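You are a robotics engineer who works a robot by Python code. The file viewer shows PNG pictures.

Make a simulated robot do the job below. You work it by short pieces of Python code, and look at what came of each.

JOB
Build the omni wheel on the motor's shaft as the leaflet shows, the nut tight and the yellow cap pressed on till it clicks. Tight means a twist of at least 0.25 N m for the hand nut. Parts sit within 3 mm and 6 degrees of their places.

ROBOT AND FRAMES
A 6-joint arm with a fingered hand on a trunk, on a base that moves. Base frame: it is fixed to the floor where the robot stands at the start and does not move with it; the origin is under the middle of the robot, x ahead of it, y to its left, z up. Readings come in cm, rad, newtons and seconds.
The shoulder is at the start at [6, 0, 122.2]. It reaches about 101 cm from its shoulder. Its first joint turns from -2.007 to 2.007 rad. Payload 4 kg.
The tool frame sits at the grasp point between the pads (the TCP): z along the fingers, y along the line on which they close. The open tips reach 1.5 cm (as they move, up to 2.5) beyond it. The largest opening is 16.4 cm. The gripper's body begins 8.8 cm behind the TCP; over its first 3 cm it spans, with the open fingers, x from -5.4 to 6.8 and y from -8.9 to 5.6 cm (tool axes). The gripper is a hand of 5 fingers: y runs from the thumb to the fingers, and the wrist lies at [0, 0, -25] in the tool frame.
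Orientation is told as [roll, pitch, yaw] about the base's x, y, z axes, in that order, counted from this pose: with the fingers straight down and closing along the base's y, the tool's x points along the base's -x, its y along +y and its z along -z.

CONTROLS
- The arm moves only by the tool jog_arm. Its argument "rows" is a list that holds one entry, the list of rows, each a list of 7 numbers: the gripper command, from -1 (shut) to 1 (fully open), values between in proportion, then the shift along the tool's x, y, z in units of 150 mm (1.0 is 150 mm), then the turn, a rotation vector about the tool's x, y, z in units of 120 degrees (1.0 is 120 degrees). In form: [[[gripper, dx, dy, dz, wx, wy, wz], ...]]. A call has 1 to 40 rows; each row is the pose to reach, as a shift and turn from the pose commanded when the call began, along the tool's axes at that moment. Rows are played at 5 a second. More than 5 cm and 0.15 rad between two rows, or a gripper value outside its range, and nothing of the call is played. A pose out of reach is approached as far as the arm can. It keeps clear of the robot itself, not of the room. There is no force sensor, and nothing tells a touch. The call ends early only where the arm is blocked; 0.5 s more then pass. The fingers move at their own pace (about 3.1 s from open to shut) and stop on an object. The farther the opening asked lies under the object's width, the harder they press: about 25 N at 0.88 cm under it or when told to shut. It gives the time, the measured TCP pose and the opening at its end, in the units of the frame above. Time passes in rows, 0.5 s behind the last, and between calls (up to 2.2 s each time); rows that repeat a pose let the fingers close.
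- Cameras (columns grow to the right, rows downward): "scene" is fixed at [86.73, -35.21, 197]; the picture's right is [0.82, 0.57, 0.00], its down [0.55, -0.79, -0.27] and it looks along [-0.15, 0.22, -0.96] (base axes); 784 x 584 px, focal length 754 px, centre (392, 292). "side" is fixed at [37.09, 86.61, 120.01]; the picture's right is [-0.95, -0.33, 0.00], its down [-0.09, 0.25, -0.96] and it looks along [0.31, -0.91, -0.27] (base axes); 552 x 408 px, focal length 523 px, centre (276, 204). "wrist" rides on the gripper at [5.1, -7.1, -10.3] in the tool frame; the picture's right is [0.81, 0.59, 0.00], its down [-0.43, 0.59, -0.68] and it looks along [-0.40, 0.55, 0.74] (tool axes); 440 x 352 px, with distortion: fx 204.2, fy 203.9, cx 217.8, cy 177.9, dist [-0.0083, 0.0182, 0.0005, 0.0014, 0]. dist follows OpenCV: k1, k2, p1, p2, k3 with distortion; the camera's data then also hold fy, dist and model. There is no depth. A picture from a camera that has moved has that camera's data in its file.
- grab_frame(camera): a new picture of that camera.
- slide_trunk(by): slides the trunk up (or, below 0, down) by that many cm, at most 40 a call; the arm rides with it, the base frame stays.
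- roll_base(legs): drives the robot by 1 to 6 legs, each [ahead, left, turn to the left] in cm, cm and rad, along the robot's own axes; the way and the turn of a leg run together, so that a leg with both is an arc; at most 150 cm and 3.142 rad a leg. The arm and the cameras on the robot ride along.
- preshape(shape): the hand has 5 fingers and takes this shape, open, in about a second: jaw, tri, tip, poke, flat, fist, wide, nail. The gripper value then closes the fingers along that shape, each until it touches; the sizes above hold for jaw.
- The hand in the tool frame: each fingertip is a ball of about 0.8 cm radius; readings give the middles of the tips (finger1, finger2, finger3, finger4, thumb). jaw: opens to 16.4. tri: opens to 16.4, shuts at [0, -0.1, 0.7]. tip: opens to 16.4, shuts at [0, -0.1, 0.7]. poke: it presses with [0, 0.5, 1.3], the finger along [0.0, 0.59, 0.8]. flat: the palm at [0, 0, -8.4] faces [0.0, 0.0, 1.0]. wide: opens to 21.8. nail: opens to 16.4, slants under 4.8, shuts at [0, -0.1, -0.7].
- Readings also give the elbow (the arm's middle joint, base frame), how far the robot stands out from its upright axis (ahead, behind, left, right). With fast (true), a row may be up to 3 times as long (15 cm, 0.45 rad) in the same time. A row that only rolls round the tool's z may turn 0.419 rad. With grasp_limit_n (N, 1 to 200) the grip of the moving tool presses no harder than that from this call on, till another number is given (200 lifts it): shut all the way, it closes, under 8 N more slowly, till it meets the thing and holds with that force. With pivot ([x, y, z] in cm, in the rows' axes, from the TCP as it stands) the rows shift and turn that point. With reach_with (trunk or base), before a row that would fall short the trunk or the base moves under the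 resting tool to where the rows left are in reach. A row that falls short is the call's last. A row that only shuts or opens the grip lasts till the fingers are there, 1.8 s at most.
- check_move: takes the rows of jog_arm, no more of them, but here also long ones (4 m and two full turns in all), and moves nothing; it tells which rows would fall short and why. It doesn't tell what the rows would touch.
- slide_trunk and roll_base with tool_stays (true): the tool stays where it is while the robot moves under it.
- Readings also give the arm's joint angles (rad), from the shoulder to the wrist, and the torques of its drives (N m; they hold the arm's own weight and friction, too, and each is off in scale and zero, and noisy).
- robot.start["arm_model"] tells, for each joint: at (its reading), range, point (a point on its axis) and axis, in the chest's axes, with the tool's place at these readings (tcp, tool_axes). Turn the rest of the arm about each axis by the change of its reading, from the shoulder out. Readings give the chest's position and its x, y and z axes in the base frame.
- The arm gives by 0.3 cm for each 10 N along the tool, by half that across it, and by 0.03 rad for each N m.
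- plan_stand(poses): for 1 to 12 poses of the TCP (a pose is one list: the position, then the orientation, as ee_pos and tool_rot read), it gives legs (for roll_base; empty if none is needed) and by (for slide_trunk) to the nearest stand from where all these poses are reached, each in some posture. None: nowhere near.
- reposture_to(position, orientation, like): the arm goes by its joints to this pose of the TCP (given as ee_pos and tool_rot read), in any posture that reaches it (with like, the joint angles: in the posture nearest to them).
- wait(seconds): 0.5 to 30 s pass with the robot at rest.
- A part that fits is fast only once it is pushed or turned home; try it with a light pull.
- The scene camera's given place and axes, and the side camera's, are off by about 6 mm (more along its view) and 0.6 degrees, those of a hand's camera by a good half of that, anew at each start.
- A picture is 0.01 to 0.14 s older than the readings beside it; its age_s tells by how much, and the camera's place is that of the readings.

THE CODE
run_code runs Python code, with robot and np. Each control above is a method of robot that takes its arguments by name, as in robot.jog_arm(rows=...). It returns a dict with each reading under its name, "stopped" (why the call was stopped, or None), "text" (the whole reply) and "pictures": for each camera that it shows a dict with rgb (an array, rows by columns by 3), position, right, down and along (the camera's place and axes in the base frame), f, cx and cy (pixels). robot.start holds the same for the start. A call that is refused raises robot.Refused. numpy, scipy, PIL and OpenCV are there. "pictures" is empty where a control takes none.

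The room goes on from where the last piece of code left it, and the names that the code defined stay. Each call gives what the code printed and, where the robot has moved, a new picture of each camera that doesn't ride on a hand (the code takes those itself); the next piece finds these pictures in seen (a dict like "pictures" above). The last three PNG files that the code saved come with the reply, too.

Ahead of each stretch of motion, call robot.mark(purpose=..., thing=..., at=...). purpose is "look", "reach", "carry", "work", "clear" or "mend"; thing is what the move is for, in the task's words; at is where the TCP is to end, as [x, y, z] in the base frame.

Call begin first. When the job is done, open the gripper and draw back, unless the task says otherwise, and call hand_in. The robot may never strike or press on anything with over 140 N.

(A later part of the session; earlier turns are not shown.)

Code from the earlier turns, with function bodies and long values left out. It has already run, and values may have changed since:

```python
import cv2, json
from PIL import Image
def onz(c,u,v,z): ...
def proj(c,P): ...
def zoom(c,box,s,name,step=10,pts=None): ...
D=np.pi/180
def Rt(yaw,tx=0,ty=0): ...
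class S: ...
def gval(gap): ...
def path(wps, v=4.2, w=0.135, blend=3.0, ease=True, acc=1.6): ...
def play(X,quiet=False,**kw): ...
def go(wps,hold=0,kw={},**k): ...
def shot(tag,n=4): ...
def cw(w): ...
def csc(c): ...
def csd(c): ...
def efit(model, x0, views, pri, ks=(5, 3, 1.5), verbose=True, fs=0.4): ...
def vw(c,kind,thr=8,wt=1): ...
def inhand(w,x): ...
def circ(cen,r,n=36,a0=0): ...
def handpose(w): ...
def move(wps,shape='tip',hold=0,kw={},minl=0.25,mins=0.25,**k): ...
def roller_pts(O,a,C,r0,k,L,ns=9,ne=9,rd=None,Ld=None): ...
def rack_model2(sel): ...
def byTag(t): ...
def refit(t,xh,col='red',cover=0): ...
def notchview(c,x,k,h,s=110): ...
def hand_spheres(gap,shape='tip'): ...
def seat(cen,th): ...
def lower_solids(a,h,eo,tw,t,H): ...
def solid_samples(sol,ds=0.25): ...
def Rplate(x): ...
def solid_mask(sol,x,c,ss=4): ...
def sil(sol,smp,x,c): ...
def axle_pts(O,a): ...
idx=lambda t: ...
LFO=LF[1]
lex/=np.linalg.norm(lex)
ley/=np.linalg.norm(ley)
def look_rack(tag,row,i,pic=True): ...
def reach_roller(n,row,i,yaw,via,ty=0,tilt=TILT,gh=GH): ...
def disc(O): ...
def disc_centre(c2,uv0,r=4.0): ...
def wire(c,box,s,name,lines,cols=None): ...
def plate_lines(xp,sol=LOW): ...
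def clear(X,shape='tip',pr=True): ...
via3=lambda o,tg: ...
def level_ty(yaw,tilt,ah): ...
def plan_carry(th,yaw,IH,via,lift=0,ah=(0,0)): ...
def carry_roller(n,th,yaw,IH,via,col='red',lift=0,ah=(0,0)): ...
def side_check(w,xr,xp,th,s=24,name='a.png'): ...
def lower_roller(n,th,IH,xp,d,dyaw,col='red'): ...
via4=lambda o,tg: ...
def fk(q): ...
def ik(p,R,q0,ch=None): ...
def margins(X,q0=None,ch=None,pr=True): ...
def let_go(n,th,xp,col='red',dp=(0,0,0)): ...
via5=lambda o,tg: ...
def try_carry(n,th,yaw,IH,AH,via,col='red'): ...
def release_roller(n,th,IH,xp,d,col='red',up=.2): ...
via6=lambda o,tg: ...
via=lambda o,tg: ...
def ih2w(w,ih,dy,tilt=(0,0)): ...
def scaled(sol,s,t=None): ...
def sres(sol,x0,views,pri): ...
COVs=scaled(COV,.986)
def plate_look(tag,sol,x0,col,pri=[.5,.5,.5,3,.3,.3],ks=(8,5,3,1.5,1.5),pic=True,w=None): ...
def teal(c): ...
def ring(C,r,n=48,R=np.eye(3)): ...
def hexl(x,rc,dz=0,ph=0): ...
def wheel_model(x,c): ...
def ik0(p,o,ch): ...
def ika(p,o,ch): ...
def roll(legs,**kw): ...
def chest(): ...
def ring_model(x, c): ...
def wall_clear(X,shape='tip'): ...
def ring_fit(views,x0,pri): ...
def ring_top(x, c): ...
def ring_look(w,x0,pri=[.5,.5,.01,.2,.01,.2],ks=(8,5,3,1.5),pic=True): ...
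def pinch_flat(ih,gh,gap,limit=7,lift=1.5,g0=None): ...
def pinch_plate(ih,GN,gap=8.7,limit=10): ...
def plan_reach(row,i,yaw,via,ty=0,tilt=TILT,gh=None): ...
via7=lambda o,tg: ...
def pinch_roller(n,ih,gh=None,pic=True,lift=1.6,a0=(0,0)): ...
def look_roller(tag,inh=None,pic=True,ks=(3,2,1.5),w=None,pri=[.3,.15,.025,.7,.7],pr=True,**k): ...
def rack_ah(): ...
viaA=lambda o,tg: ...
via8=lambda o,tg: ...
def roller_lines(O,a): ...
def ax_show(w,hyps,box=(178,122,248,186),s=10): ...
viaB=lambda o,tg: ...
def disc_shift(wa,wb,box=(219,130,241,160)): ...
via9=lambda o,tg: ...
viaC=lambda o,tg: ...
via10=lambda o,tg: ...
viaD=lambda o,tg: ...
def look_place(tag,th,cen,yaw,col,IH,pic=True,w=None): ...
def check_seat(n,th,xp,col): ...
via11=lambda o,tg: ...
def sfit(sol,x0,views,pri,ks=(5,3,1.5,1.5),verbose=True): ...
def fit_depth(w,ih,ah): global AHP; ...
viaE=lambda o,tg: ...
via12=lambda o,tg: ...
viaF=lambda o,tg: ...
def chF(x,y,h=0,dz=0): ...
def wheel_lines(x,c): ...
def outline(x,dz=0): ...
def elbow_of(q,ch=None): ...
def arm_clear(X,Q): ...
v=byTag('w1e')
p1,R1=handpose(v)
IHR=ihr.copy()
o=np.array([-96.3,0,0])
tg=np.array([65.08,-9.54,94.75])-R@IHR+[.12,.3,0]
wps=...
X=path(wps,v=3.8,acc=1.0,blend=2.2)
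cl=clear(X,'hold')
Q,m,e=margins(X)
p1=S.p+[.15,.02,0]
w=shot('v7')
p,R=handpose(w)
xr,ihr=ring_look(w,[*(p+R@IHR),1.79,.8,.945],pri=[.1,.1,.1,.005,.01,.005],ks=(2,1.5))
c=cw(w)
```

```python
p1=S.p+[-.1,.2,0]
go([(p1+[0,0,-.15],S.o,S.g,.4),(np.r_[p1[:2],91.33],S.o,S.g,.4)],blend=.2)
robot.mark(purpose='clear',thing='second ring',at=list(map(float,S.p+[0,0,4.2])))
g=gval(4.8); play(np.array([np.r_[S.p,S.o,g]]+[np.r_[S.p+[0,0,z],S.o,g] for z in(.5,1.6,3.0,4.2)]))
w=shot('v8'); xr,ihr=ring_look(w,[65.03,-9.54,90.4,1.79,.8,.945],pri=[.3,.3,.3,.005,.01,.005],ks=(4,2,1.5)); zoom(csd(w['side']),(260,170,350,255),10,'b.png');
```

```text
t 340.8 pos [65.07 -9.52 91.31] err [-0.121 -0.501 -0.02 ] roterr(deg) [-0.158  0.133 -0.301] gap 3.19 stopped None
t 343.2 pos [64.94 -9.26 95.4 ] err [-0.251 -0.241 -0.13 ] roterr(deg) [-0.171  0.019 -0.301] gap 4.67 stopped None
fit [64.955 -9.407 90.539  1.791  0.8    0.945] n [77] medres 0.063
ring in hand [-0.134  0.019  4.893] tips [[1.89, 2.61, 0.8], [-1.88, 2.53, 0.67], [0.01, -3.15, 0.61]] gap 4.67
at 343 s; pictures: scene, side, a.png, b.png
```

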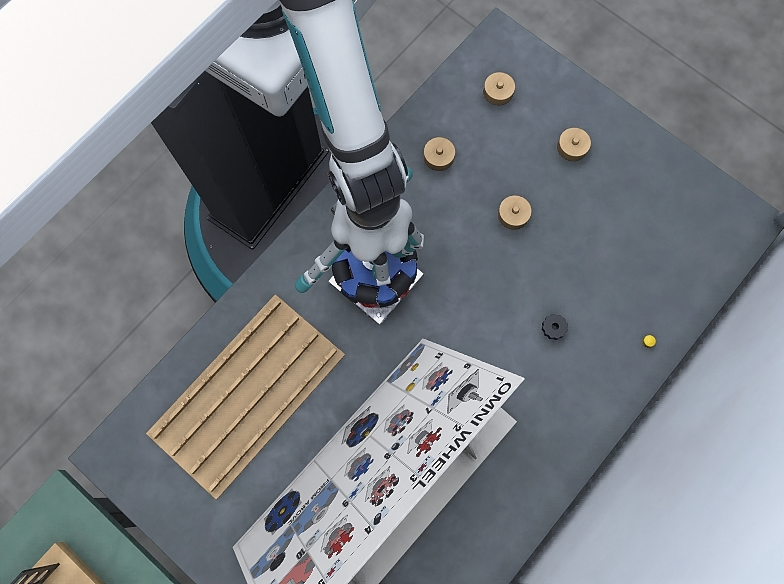

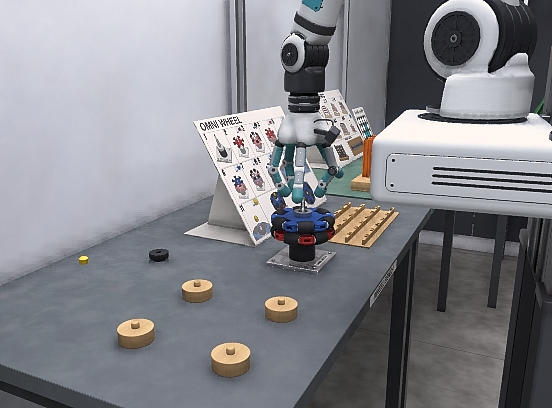

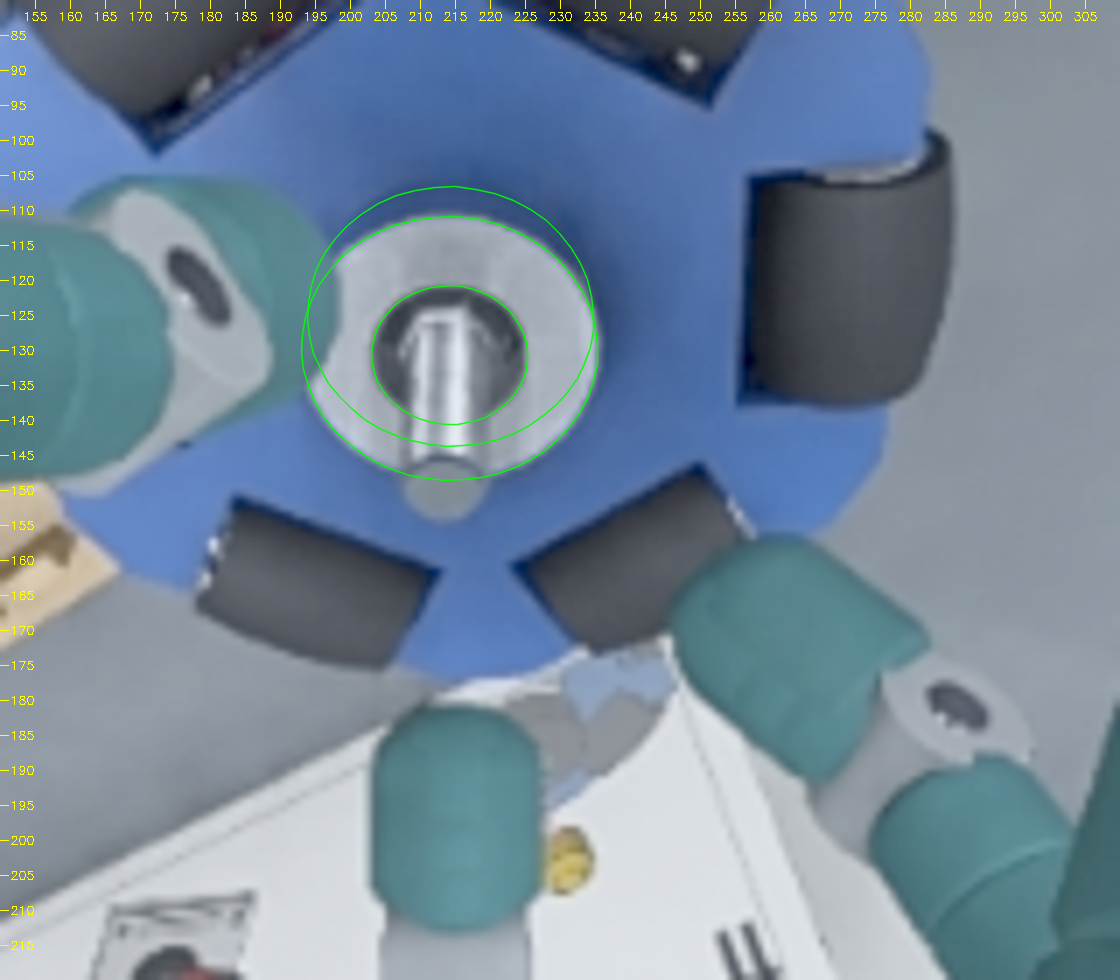

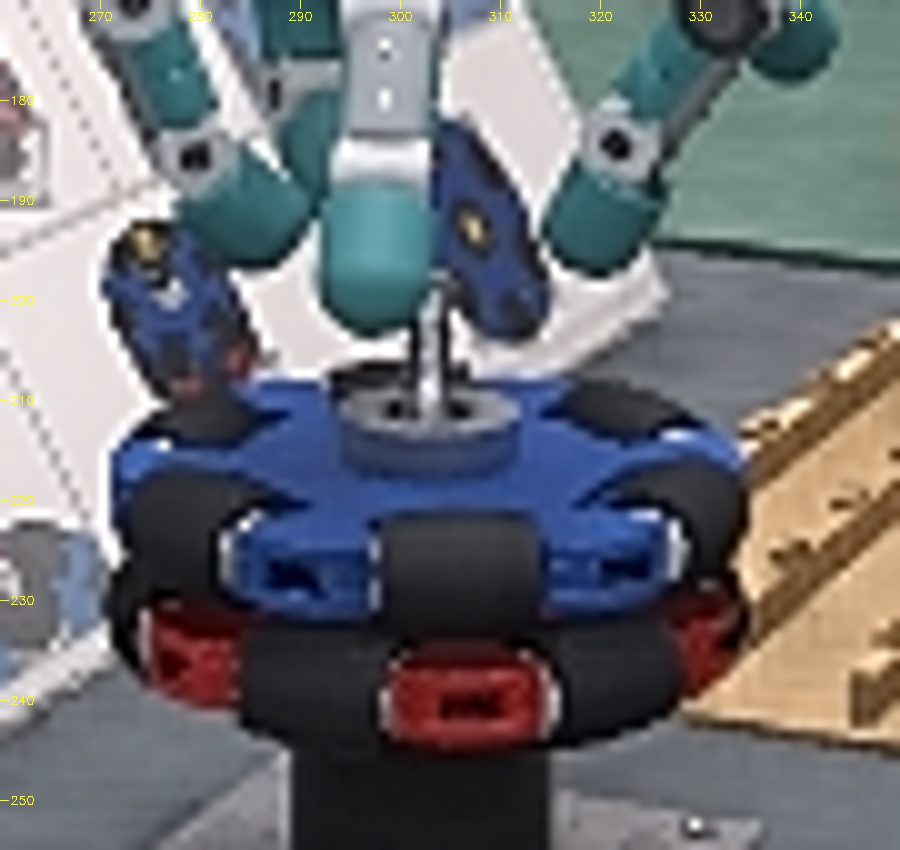

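```python
def leaf(c,a0,a1_,b0,b1,s=50):
    A,B=np.meshgrid(np.arange(a0,a1_,1/s),np.arange(b1,b0,-1/s)); P=LFO+A.reshape(-1,1)*lex+B.reshape(-1,1)*ley
    uv=proj(c,P).reshape(*A.shape,2).astype(np.float32)-.5
    return cv2.remap(c['rgb'],uv[...,0],uv[...,1],cv2.INTER_CUBIC)
Image.fromarray(leaf(csc(byTag('v6')['scene']),0,42,0,30,28)).save('a.png')
Image.fromarray(np.hstack([leaf(cw(byTag(t)),0,18,0,12,40) for t in('k8','r8e')])).save('b.png')
Image.fromarray(np.hstack([zoom(cw(byTag('w0')),(60,0,330,200),3,None,20),zoom(cw(byTag('w1d')),(0,0,270,200),3,None,20)])).save('c.png')
```

```text
at 343 s; pictures: a.png, b.png, c.png
```

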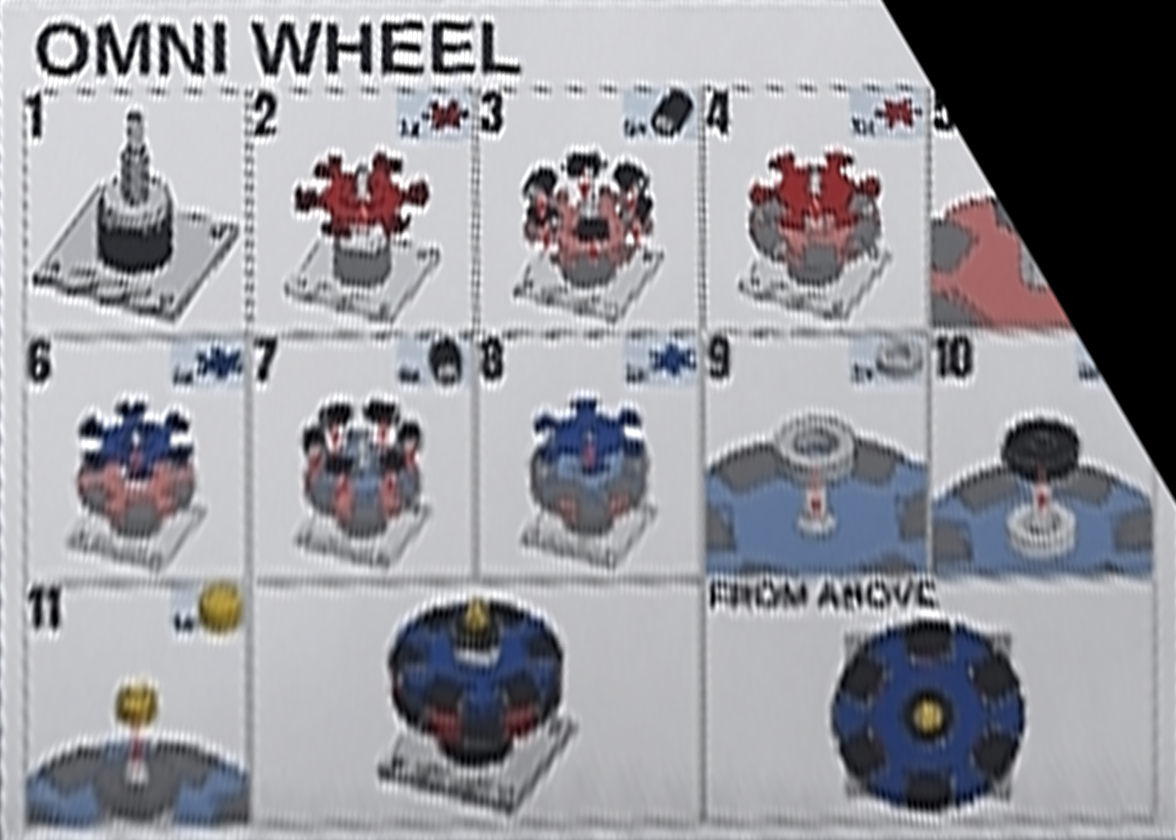

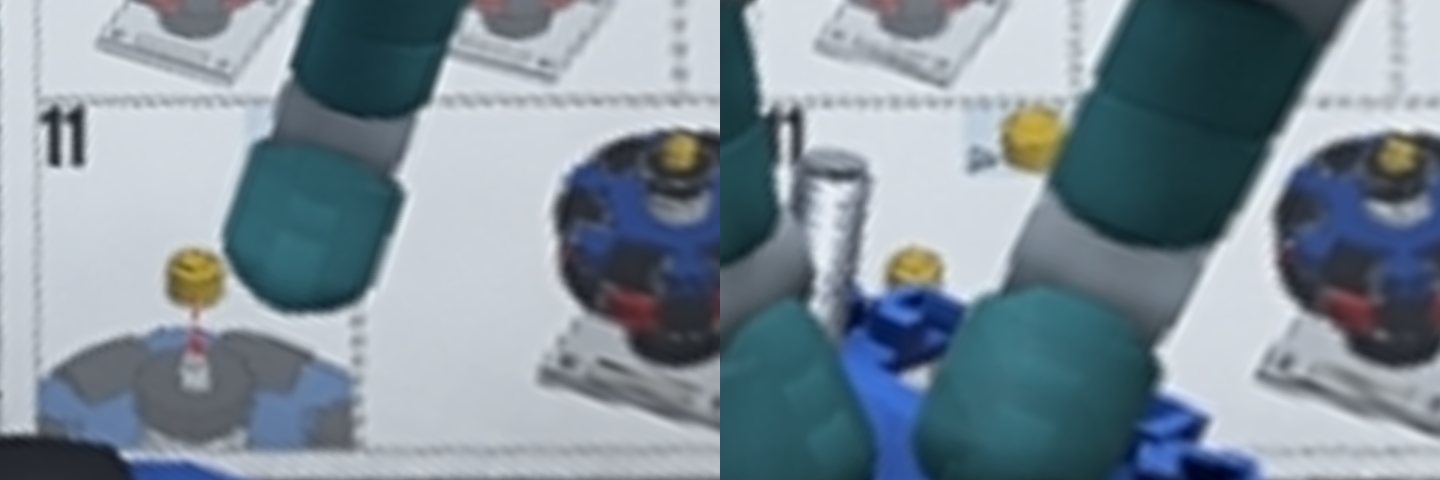

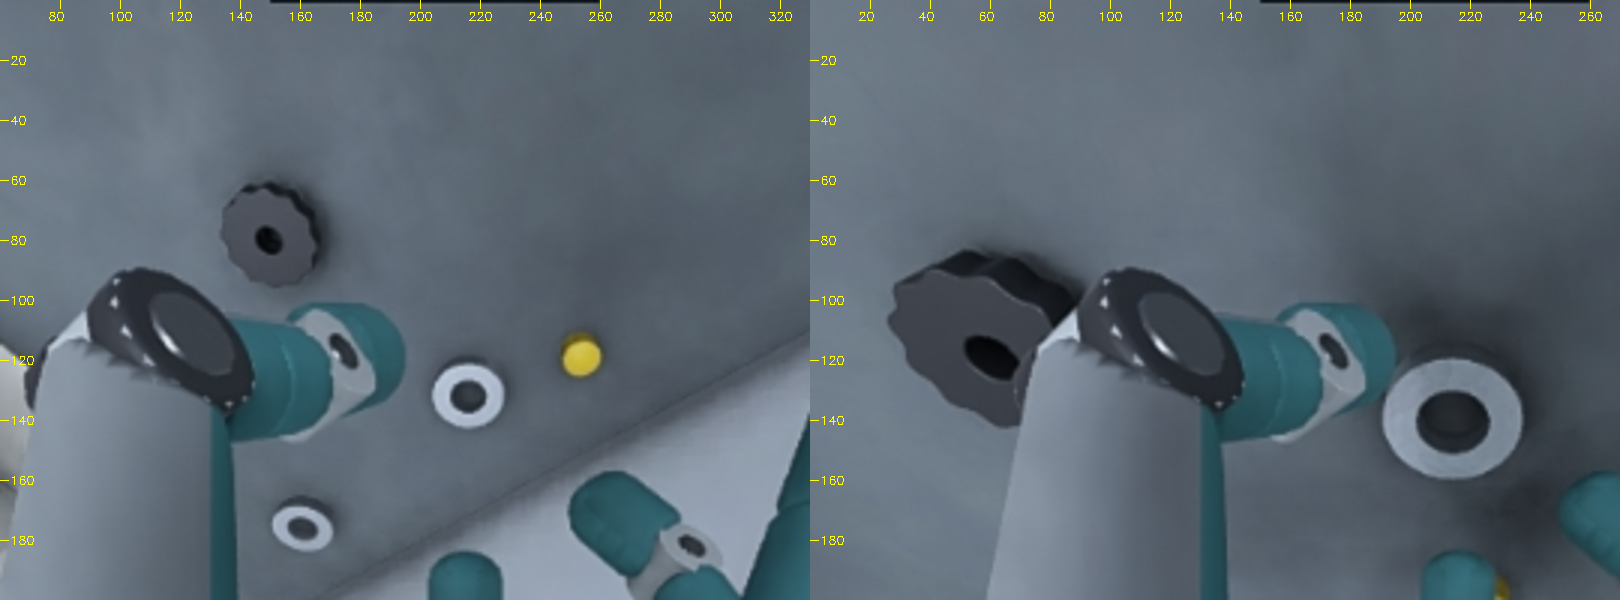

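```python
def nut_top(x,c):
    # x: cx,cy,z,R0,A,phase(deg),bore
    t=np.radians(np.arange(72)*5.+x[5]); k=12*(t-x[5]*D); r=x[3]+x[4]*np.cos(k); dr=-12*x[4]*np.sin(k)
    e=np.c_[np.cos(t),np.sin(t),0*t]; tt=np.c_[-np.sin(t),np.cos(t),0*t]; T=r[:,None]*tt+dr[:,None]*e; T/=np.linalg.norm(T,axis=1)[:,None]; N=np.c_[T[:,1],-T[:,0],0*t]
    return x[:3]+r[:,None]*e,T,N
def nut_lines(x,h=(1.0,)):
    P=nut_top(x,None)[0]; P=np.vstack([P,P[:1]]); return [P,ring(x[:3],x[6])]+[P-[0,0,d] for d in h]
bc={'w0':(149.3,80.2),'w1c':None}
def bore_centre(c,uv,r=7):
    I=c['rgb'].astype(float).mean(2); u,v=int(uv[0]),int(uv[1]); sub=I[v-r:v+r+1,u-r:u+r+1]; hi=np.percentile(sub,80); lo=np.percentile(sub,8); wt=np.clip((hi-sub)/(hi-lo)*1.6-.3,0,1)
    vv,uu=np.mgrid[v-r:v+r+1,u-r:u+r+1]; return np.array([(uu*wt).sum(),(vv*wt).sum()])/wt.sum()+.5, wt.sum()
b0=bore_centre(cw(byTag('w0')),(149.3,80.2)); print(b0)
c2=csd(byTag('v6')['side']); c3=csc(byTag('v6')['scene'])
A=zoom(c2,(140,238,180,270),20,None,5); A=(255*(A/255.)**.6).astype(np.uint8); B=zoom(c3,(535,307,575,347),16,None,5); B=(255*(B/255.)**.6).astype(np.uint8)
Image.fromarray(np.hstack([A,B])).save('a.png')
for z in (81.3,81.5,81.7,82): print(z,onz(cw(byTag('w0')),*b0[0],z),onz(cw(byTag('w1d')),60.5,119.5,z),onz(c3,555.3,326.2,z-.15))
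```

```text
(array([149.61 ,  80.239]), np.float64(63.03765941485372))
81.3 [92.761 -0.489 81.3  ] [92.843 -0.628 81.3  ] [92.918 -0.444 81.15 ]
81.5 [92.758 -0.401 81.5  ] [92.819 -0.437 81.5  ] [92.908 -0.504 81.35 ]
81.7 [92.754 -0.314 81.7  ] [92.795 -0.245 81.7  ] [92.897 -0.564 81.55 ]
82 [92.75  -0.183 82.   ] [92.758  0.042 82.   ] [92.881 -0.654 81.85 ]
at 343 s; pictures: a.png
```

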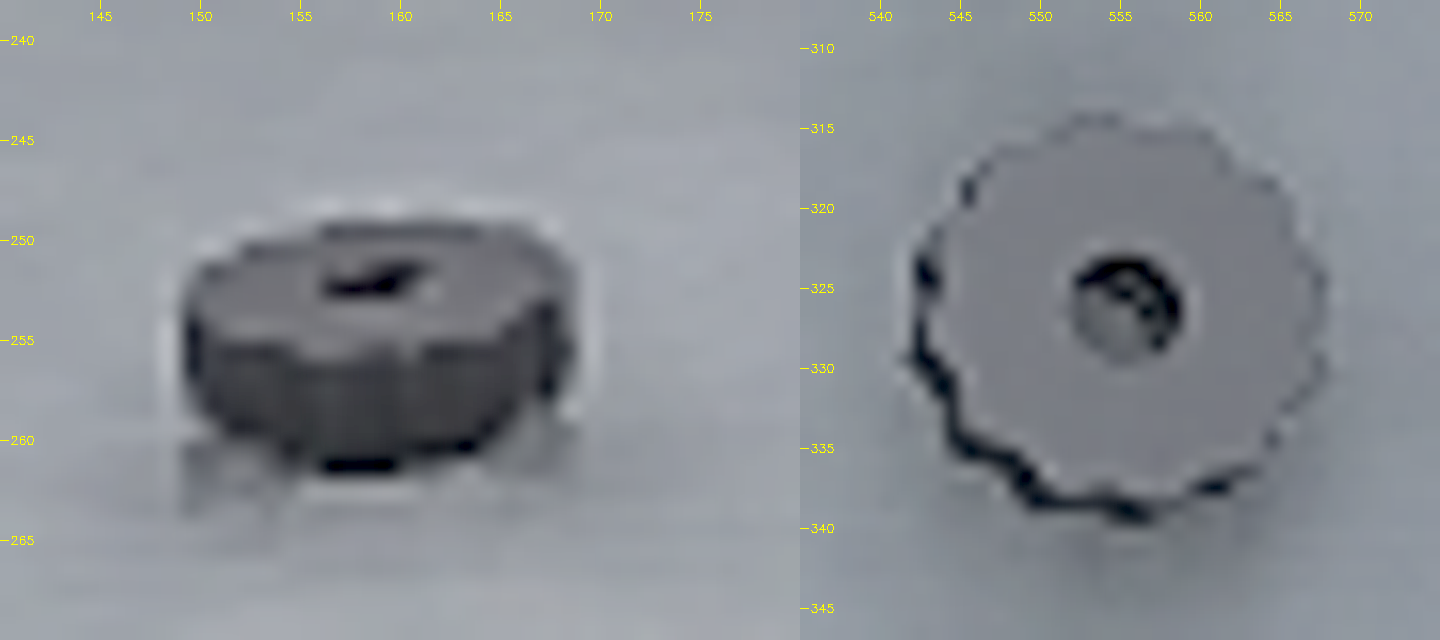

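```python
def nut_fit(c,x0,pri=[.4,.4,.01,.1,.03,6,.01],ks=(4,2,1.5),sign='dark',thr=5):
    x0=np.array(x0,float)
    def m(x,c):
        P,T,N=nut_top(x,c); v=c['position']-P; far=(N*v).sum(1)<0
        P=P.copy(); P[~(N0(x)@(c['position']-x[:3])<0)]-=[0,0,NT[0]]
        return P,T,N
    def N0(x): t=np.radians(np.arange(72)*5.+x0[5]); return np.c_[np.cos(t),np.sin(t),0*t]
    return efit(m,x0,[vw(c,sign,thr)],pri,ks=ks)
NT=[1.05]
c=cw(byTag('w0')); best=[]
for ph in (0,10,20):
    x,E=nut_fit(c,[92.76,-.38,81.57,1.95,.07,ph,.55]); best.append(x)
xn=best[0]; A=[wire(c,(125,55,175,105),10,'a.png',nut_lines(x,(1.05,))) for x in best]
c=cw(byTag('w1d')); B=[wire(c,(15,70,115,170),5,'a.png',nut_lines(x,(1.05,))) for x in best]
Image.fromarray(np.vstack([np.hstack(A),np.hstack(B)])).save('a.png')
```

```text
fit [92.782 -0.365 81.57   1.934 -0.058 -2.503  0.55 ] n [70] medres 0.126
fit [92.782 -0.366 81.57   1.932  0.06  12.081  0.55 ] n [71] medres 0.132
fit [92.777 -0.361 81.57   1.945 -0.018 38.766  0.55 ] n [60] medres 0.139
at 343 s; pictures: a.png
```

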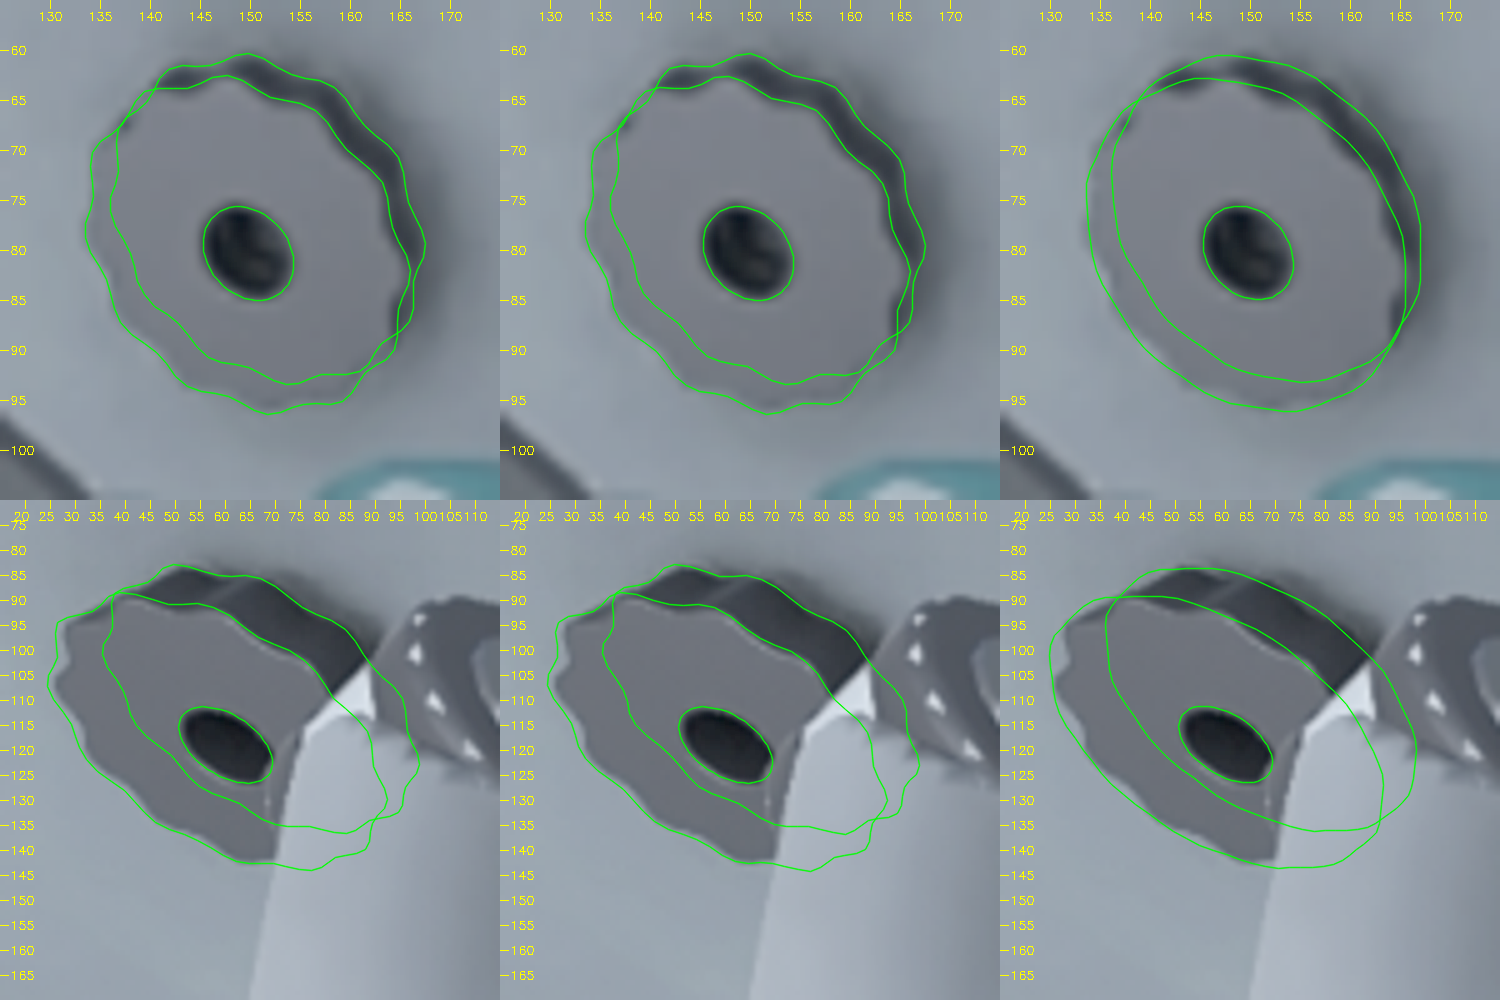

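```python
GNUT=np.array([0,0,.12]); o=np.array([-32.7,0,0]); R=Rt(*o); tg=np.array([92.78,-.37,81.56])-R@GNUT; g=gval(5.4); off=np.array([.15,.4,0])
wps=[(S.p+[2,1.2,1.0],(-93,0,0),g),(np.array([82,0.5,95.]),(-62,0,0),g),(tg+off+[0,0,6.5],(-36,0,0),g),(tg+off+[0,0,2.5],o,g,1.5)]
X=path(wps,blend=2.5); cl=clear(X); Q,m,e=margins(X); print(arm_clear(X,Q).min())
if cl[0]>2 and cl[1]>1 and m>.05:
    robot.mark(purpose='reach',thing='hand nut',at=list(map(float,tg)))
    move(wps,blend=2.5)
    w=shot('n1'); c=cw(w); xn,E=nut_fit(c,[92.78,-.37,81.56,1.93,.06,12.3,.54],pri=[.4,.4,.01,.05,.03,3,.01])
    p,R=handpose(w); ihn=R.T@(xn[:3]-p); print(ihn,p)
    wire(c,(165,95,270,190),10,'a.png',nut_lines(xn,(1.05,)));
```

```text
rows 12 clear: leaflet 2.4 shaft 2.3 table 2.4 wheel 4.2 (row 0; inner rows 4.2)
joint margins [1.48 0.57 9.   0.14 2.86 0.75 1.88] max step [0.08 0.1  0.   0.12 0.   0.03 0.13] ik err 0.00 end [ 0.12  0.95  0.    1.57  0.    0.63 -1.13]
10.95891332077121
rows 12 clear: leaflet 2.4 shaft 2.3 table 2.4 wheel 4.2 (row 0; inner rows 4.2)
t 346.2 pos [92.82 -0.24 84.01] err [-0.11 -0.27 -0.17] roterr(deg) [-0.079 -0.017 -0.131] gap 5.36 stopped None
fit [92.795 -0.505 81.56   1.901  0.075 12.004  0.54 ] n [57] medres 0.101
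[-0.098 -0.222  2.469] [92.833 -0.261 84.029]
at 346 s; pictures: scene, side, a.png
```

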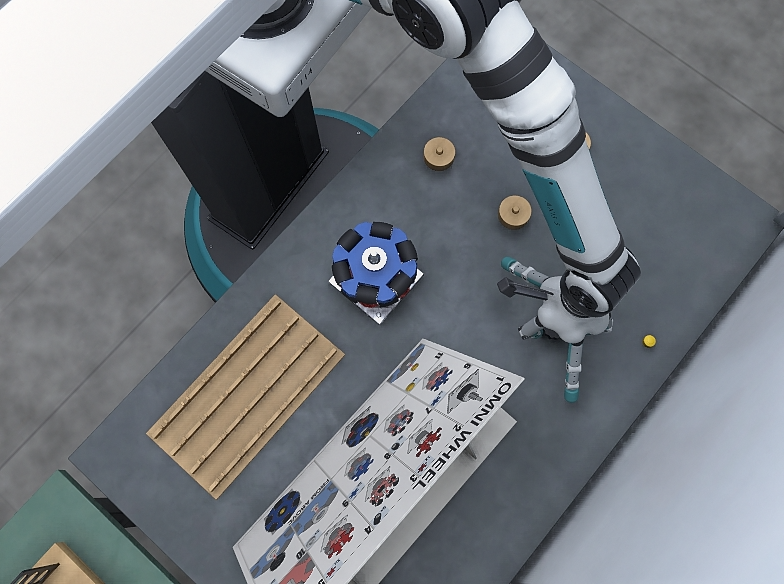

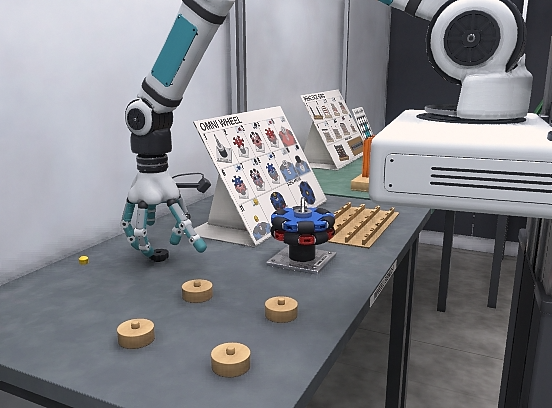

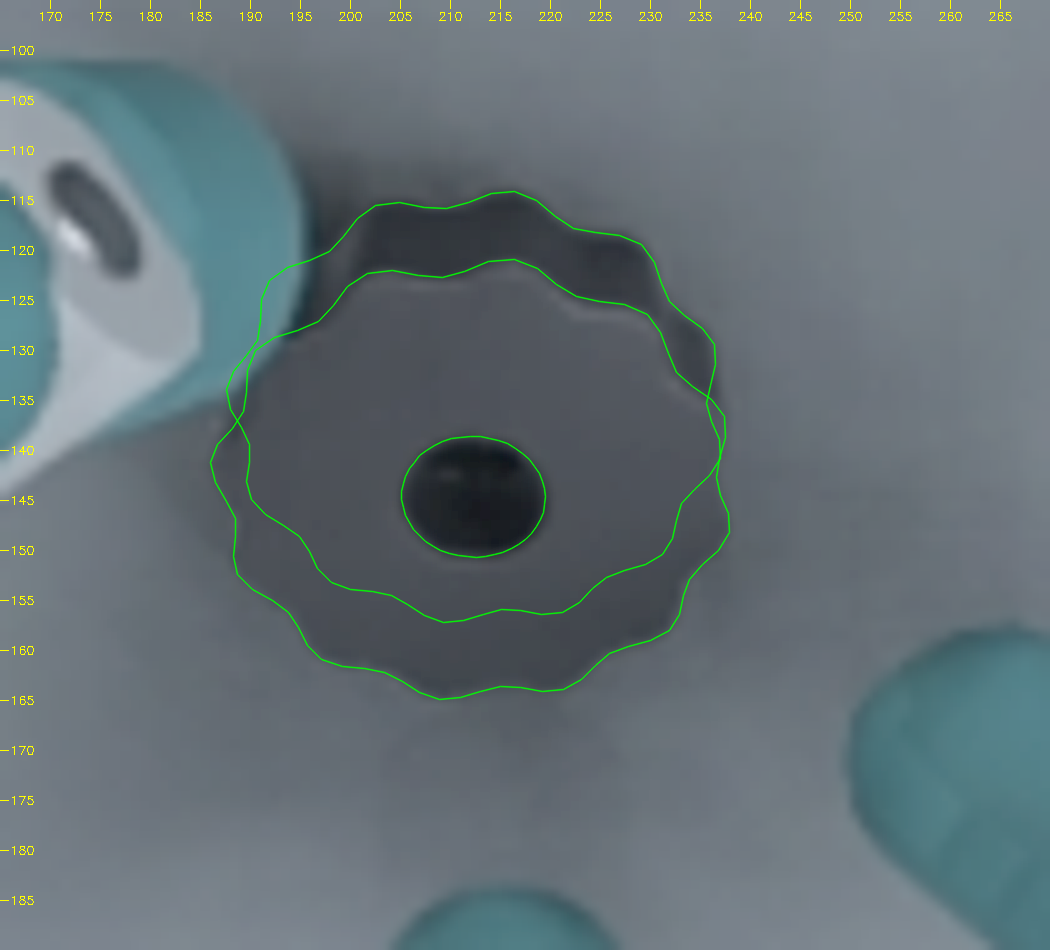

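```python
def nut_look(tag,ih0,ph,w=None,pri=[.3,.3,.3,.003,.003,3,.003],ks=(4,2,1.5),extra=None):
    w=w or shot(tag); c=cw(w); p,R=handpose(w)
    def m(x,c):
        P,T,N=nut_top(x,c); t=np.radians(np.arange(72)*5.+ph); near=np.c_[np.cos(t),np.sin(t),0*t]@(c['position']-x[:3])>0
        P=P.copy(); P[near]-=[0,0,NT[0]]; Pb,Tb,Nb=circ(x[:3],x[6],24)
        return np.vstack([P,Pb,Pb]),np.vstack([T,Tb,Tb]),np.vstack([N,Nb,Nb])
    x,E=efit(m,[*(p+R@np.array(ih0)),1.9,.075,ph,.535],[vw(c,'dark',4)],pri,ks=ks); ih=R.T@(x[:3]-p)
    print('nut in hand',ih,'tips',w['tips'][[1,2,4]].tolist(),'gap',S.r['finger_gap'])
    wire(c,(160,100,275,205),9,'a.png',nut_lines(x,(1.05,))+(extra(x) if extra else [])); c2=csd(w['side']); u,v=proj(c2,x[None,:3])[0].astype(int); zoom(c2,(u-40,v-25,u+40,v+35),12,'b.png')
    return w,x,ih
pinch_flat(ihn,[0,0,.15],2.6,limit=8,lift=0)
if 3.2<S.r['finger_gap']<4.0:
    robot.mark(purpose='carry',thing='hand nut',at=[65.05,-9.5,95.0])
    play(np.array([np.r_[S.p+[0,0,z],S.o,S.g] for z in(.15,.5,1.2)]))
w,xn,ihn=nut_look('n2',[0,0,.15],12.0)
```

```text
t 349.1 pos [92.7  -0.53 81.64] err [-0.192 -0.32  -0.221] roterr(deg) [-0.158 -0.034 -0.131] gap 3.82 stopped None
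[[9.75, -3.21, 0.03], [1.5, 2.03, 0.56], [-1.51, 2.05, 0.68], [-9.48, -3.05, 0.3], [-0.03, -2.55, 0.51]] [-0.7, -24.45, 1.89, -6.42, 0.08, 0.07, -0.09]
t 350.2 pos [92.77 -0.64 82.9 ] err [-0.122 -0.43  -0.161] roterr(deg) [-0.158 -0.034 -0.131] gap 3.82 stopped None
fit [92.67  -0.66  82.899  1.9    0.075 11.828  0.535] n [104] medres 0.085
nut in hand [ 0.089 -0.069  0.022] tips [[1.5, 2.03, 0.56], [-1.51, 2.05, 0.68], [-0.03, -2.55, 0.51]] gap 3.82
at 350 s; pictures: scene, side, a.png, b.png
```

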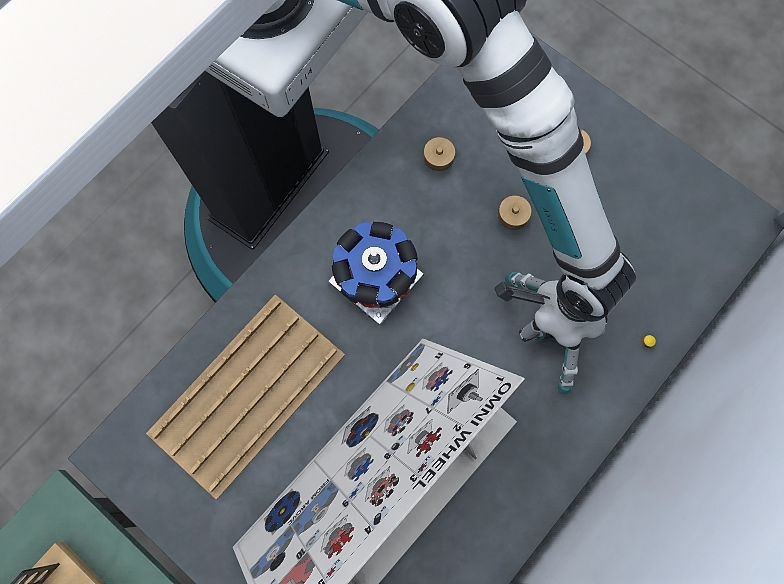

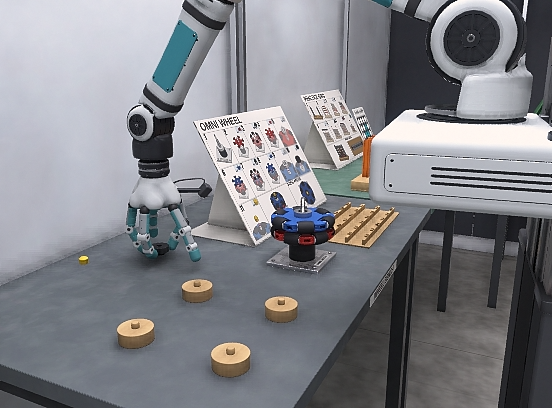

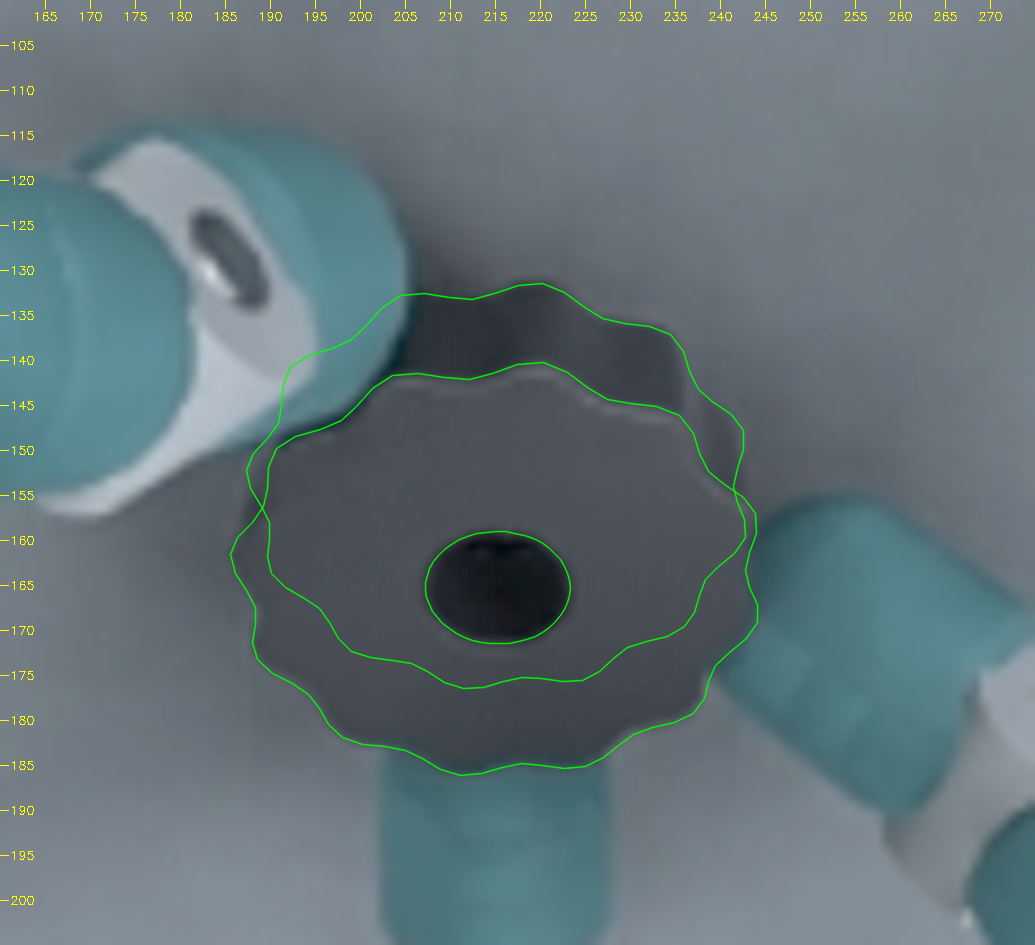

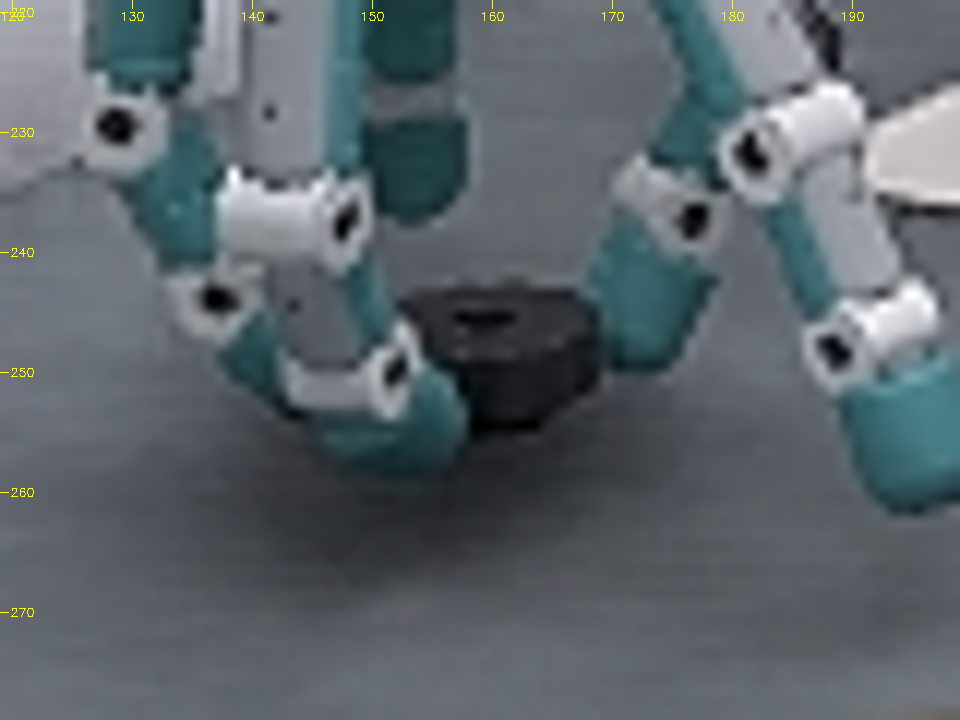

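```python
IHN=np.array([.07,-.05,.06]); o=np.array([16.,0,0]); R=Rt(*o); tg=np.array([65.03,-9.53,95.35])-R@IHN+[.2,.42,.05]
wps=[(S.p+[-.5,.3,4],(-30,0,0),S.g),(np.array([79,0.5,95.5]),(-10,0,0),S.g),(tg+[1.5,1,1.2],(14,0,0),S.g),(tg,o,S.g,1.0)]
X=path(wps,v=3.8,acc=1.0,blend=2.2); cl=clear(X,'hold'); Q,m,e=margins(X); print(X[-5:,:4].round(1))
if cl[0]>2 and m>.05:
    move(wps,'hold',v=3.8,acc=1.0,blend=2.2,mins=.1)
    w,xn,ihn=nut_look('n3',IHN,12+48.7,pri=[.1,.1,.05,.003,.003,2,.003],ks=(2,1.5),extra=lambda x:[ring(np.r_[x[:2],90.45],1.79),ring(np.r_[x[:2],90.45],.945)])
    c=cw(w); xc,pp=sfit(COVs,[65.0,-9.5,89.58,22.4,0,0],[vw(c,'blue')],[.5,.5,.03,3,.03,.03],ks=(4,2,1.5,1.5)); print(S.r['joint torques'])
    zoom(csd(w['side']),(283,178,323,218),24,'b.png',5);
```

```text
rows 14 clear: leaflet 7.0 shaft 1.3 table 2.2 wheel 3.6 (row 13; inner rows 4.0)
joint margins [1.45 0.56 9.   0.12 2.86 0.78 0.65] max step [0.07 0.1  0.   0.12 0.   0.03 0.17] ik err 0.00 end [ 0.5   0.26  0.    2.44  0.    0.44 -2.36]
[[70.2 -5.7 96.3  7.3]
 [68.  -7.2 96.5 11.6]
 [66.5 -8.2 96.3 14.3]
 [65.8 -8.7 95.8 15.4]
 [65.3 -9.  95.5 16. ]]
rows 14 clear: leaflet 7.0 shaft 1.3 table 2.2 wheel 3.6 (row 13; inner rows 4.0)
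t 353.5 pos [65.06 -9.37 95.35] err [-0.224 -0.327 -0.11 ] roterr(deg) [-0.031  0.11  -0.186] gap 3.73 stopped None
fit [65.013 -9.44  95.387  1.9    0.075 61.509  0.537] n [97] medres 0.089
nut in hand [ 0.086 -0.056  0.042] tips [[1.49, 1.99, 0.59], [-1.51, 2.05, 0.68], [-0.03, -2.55, 0.51]] gap 3.73
sfit [65.005 -9.626 89.58  22.443  0.     0.   ] bias -0.15 n [189] medres 0.286
[-1.39, -12.75, 1.63, -5.32, -0.03, 0.03, -0.03]
at 353 s; pictures: scene, side, a.png, b.png
```

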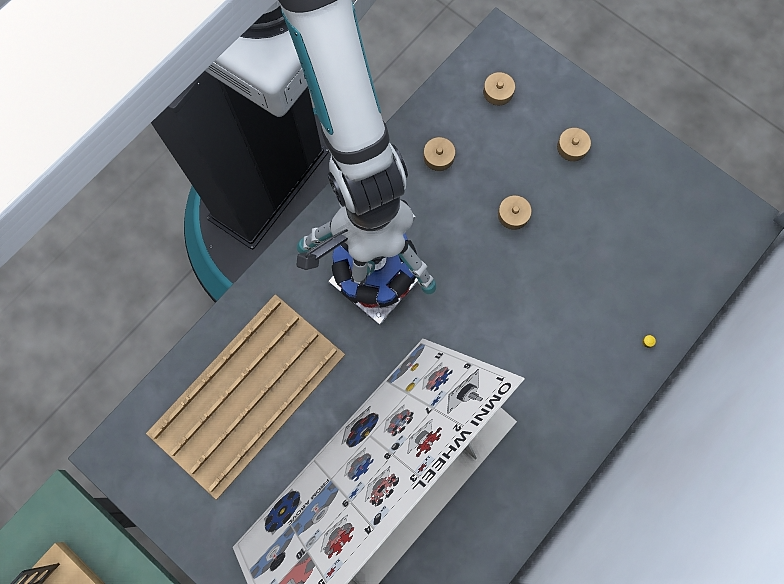

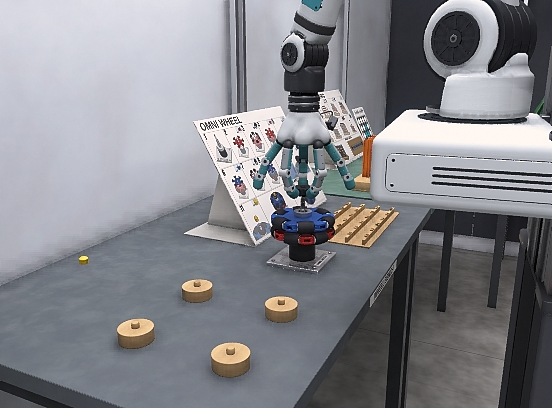

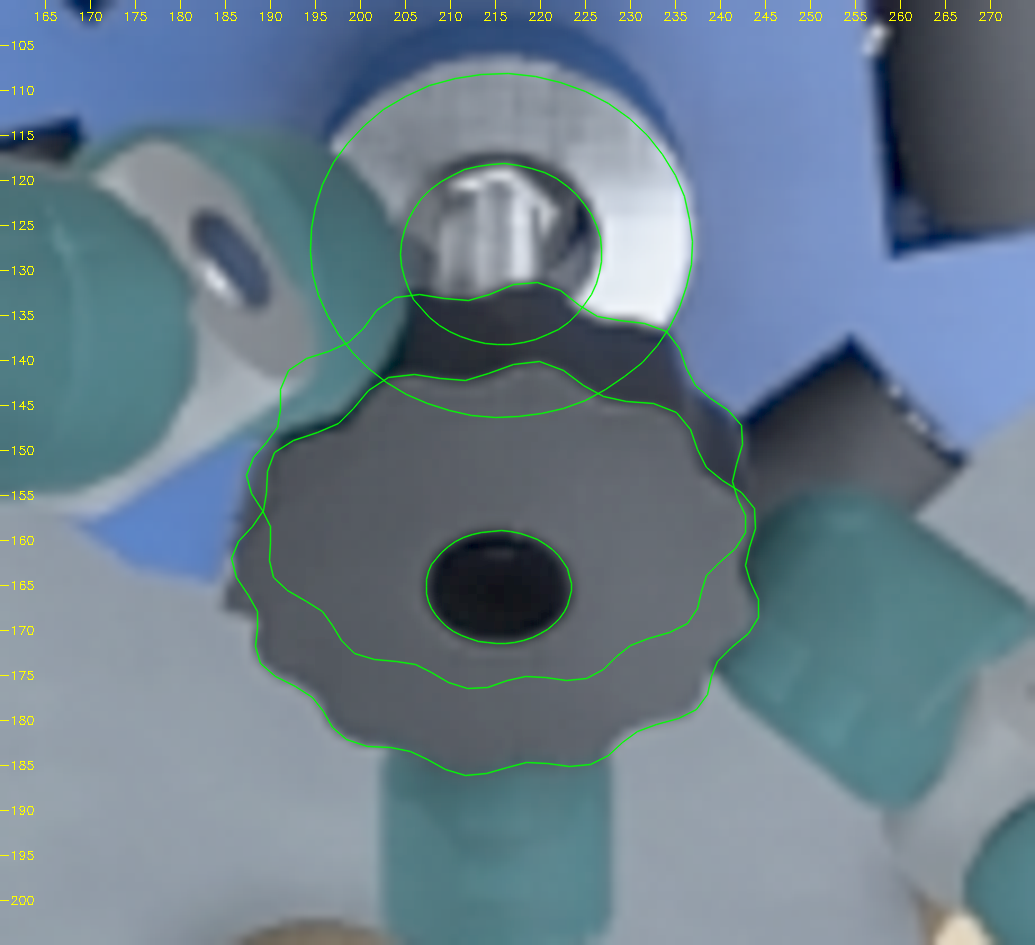

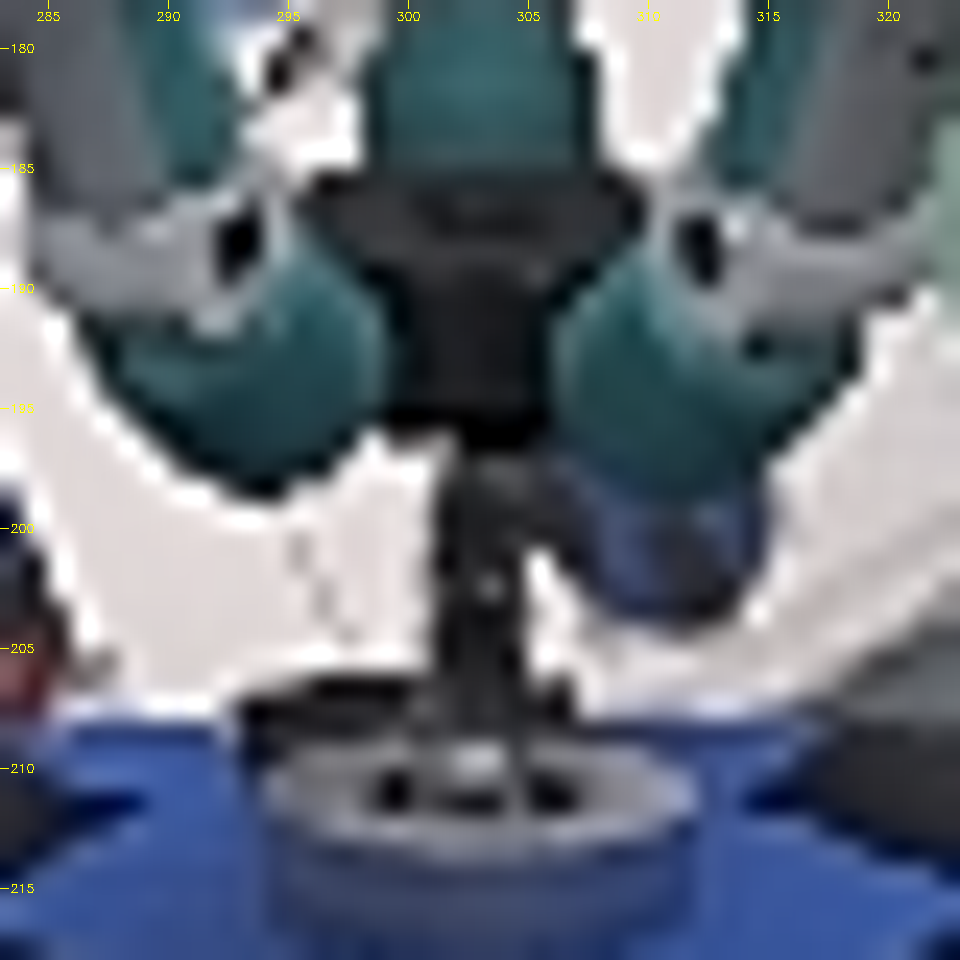

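```python
def nut_over(tag,ph,IH_=None,zr=90.42):
    w,xn,ihn=nut_look(tag,IHN if IH_ is None else IH_,ph,pri=[.1,.1,.05,.003,.003,2,.003],ks=(2,1.5),extra=lambda x:[ring(np.r_[x[:2],zr],1.79),ring(np.r_[x[:2],zr],.945),ring(np.r_[x[:2],90.1],.5)])
    c=cw(w); xc,pp=sfit(COVs,[65.0,-9.55,89.45,22.4,0,0],[vw(c,'blue')],[.5,.5,.03,3,.03,.03],ks=(4,2,1.5,1.5)); print('cover - nut',(xc[:2]-xn[:2]).round(2),'torques',S.r['joint torques'])
    a=zoom(csd(w['side']),(283,178,323,218),24,None,5); Image.fromarray((255*(a/255.)**.6).astype(np.uint8)).save('b.png')
    return w,xn,ihn,xc
play(np.array([np.r_[S.p+[0,-.13,-.1],S.o,S.g],np.r_[S.p+[0,-.13,-.35],S.o,S.g]]))
w,xn,ihn,xc=nut_over('n4',61.5)
```

```text
t 354.3 pos [65.22 -9.5  94.99] err [-0.064 -0.327 -0.12 ] roterr(deg) [ 0.079  0.142 -0.301] gap 3.73 stopped None
fit [65.142 -9.687 95.011  1.9    0.075 61.859  0.539] n [97] medres 0.107
nut in hand [ 0.08  -0.048  0.053] tips [[1.49, 1.99, 0.59], [-1.51, 2.05, 0.68], [-0.03, -2.55, 0.51]] gap 3.73
sfit [65.082 -9.643 89.45  22.182  0.     0.   ] bias -0.05 n [175] medres 0.295
cover - nut [-0.06  0.04] torques [-1.37, -12.96, 1.75, -5.56, 0.1, 0.09, -0.05]
at 354 s; pictures: scene, side, a.png, b.png
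```

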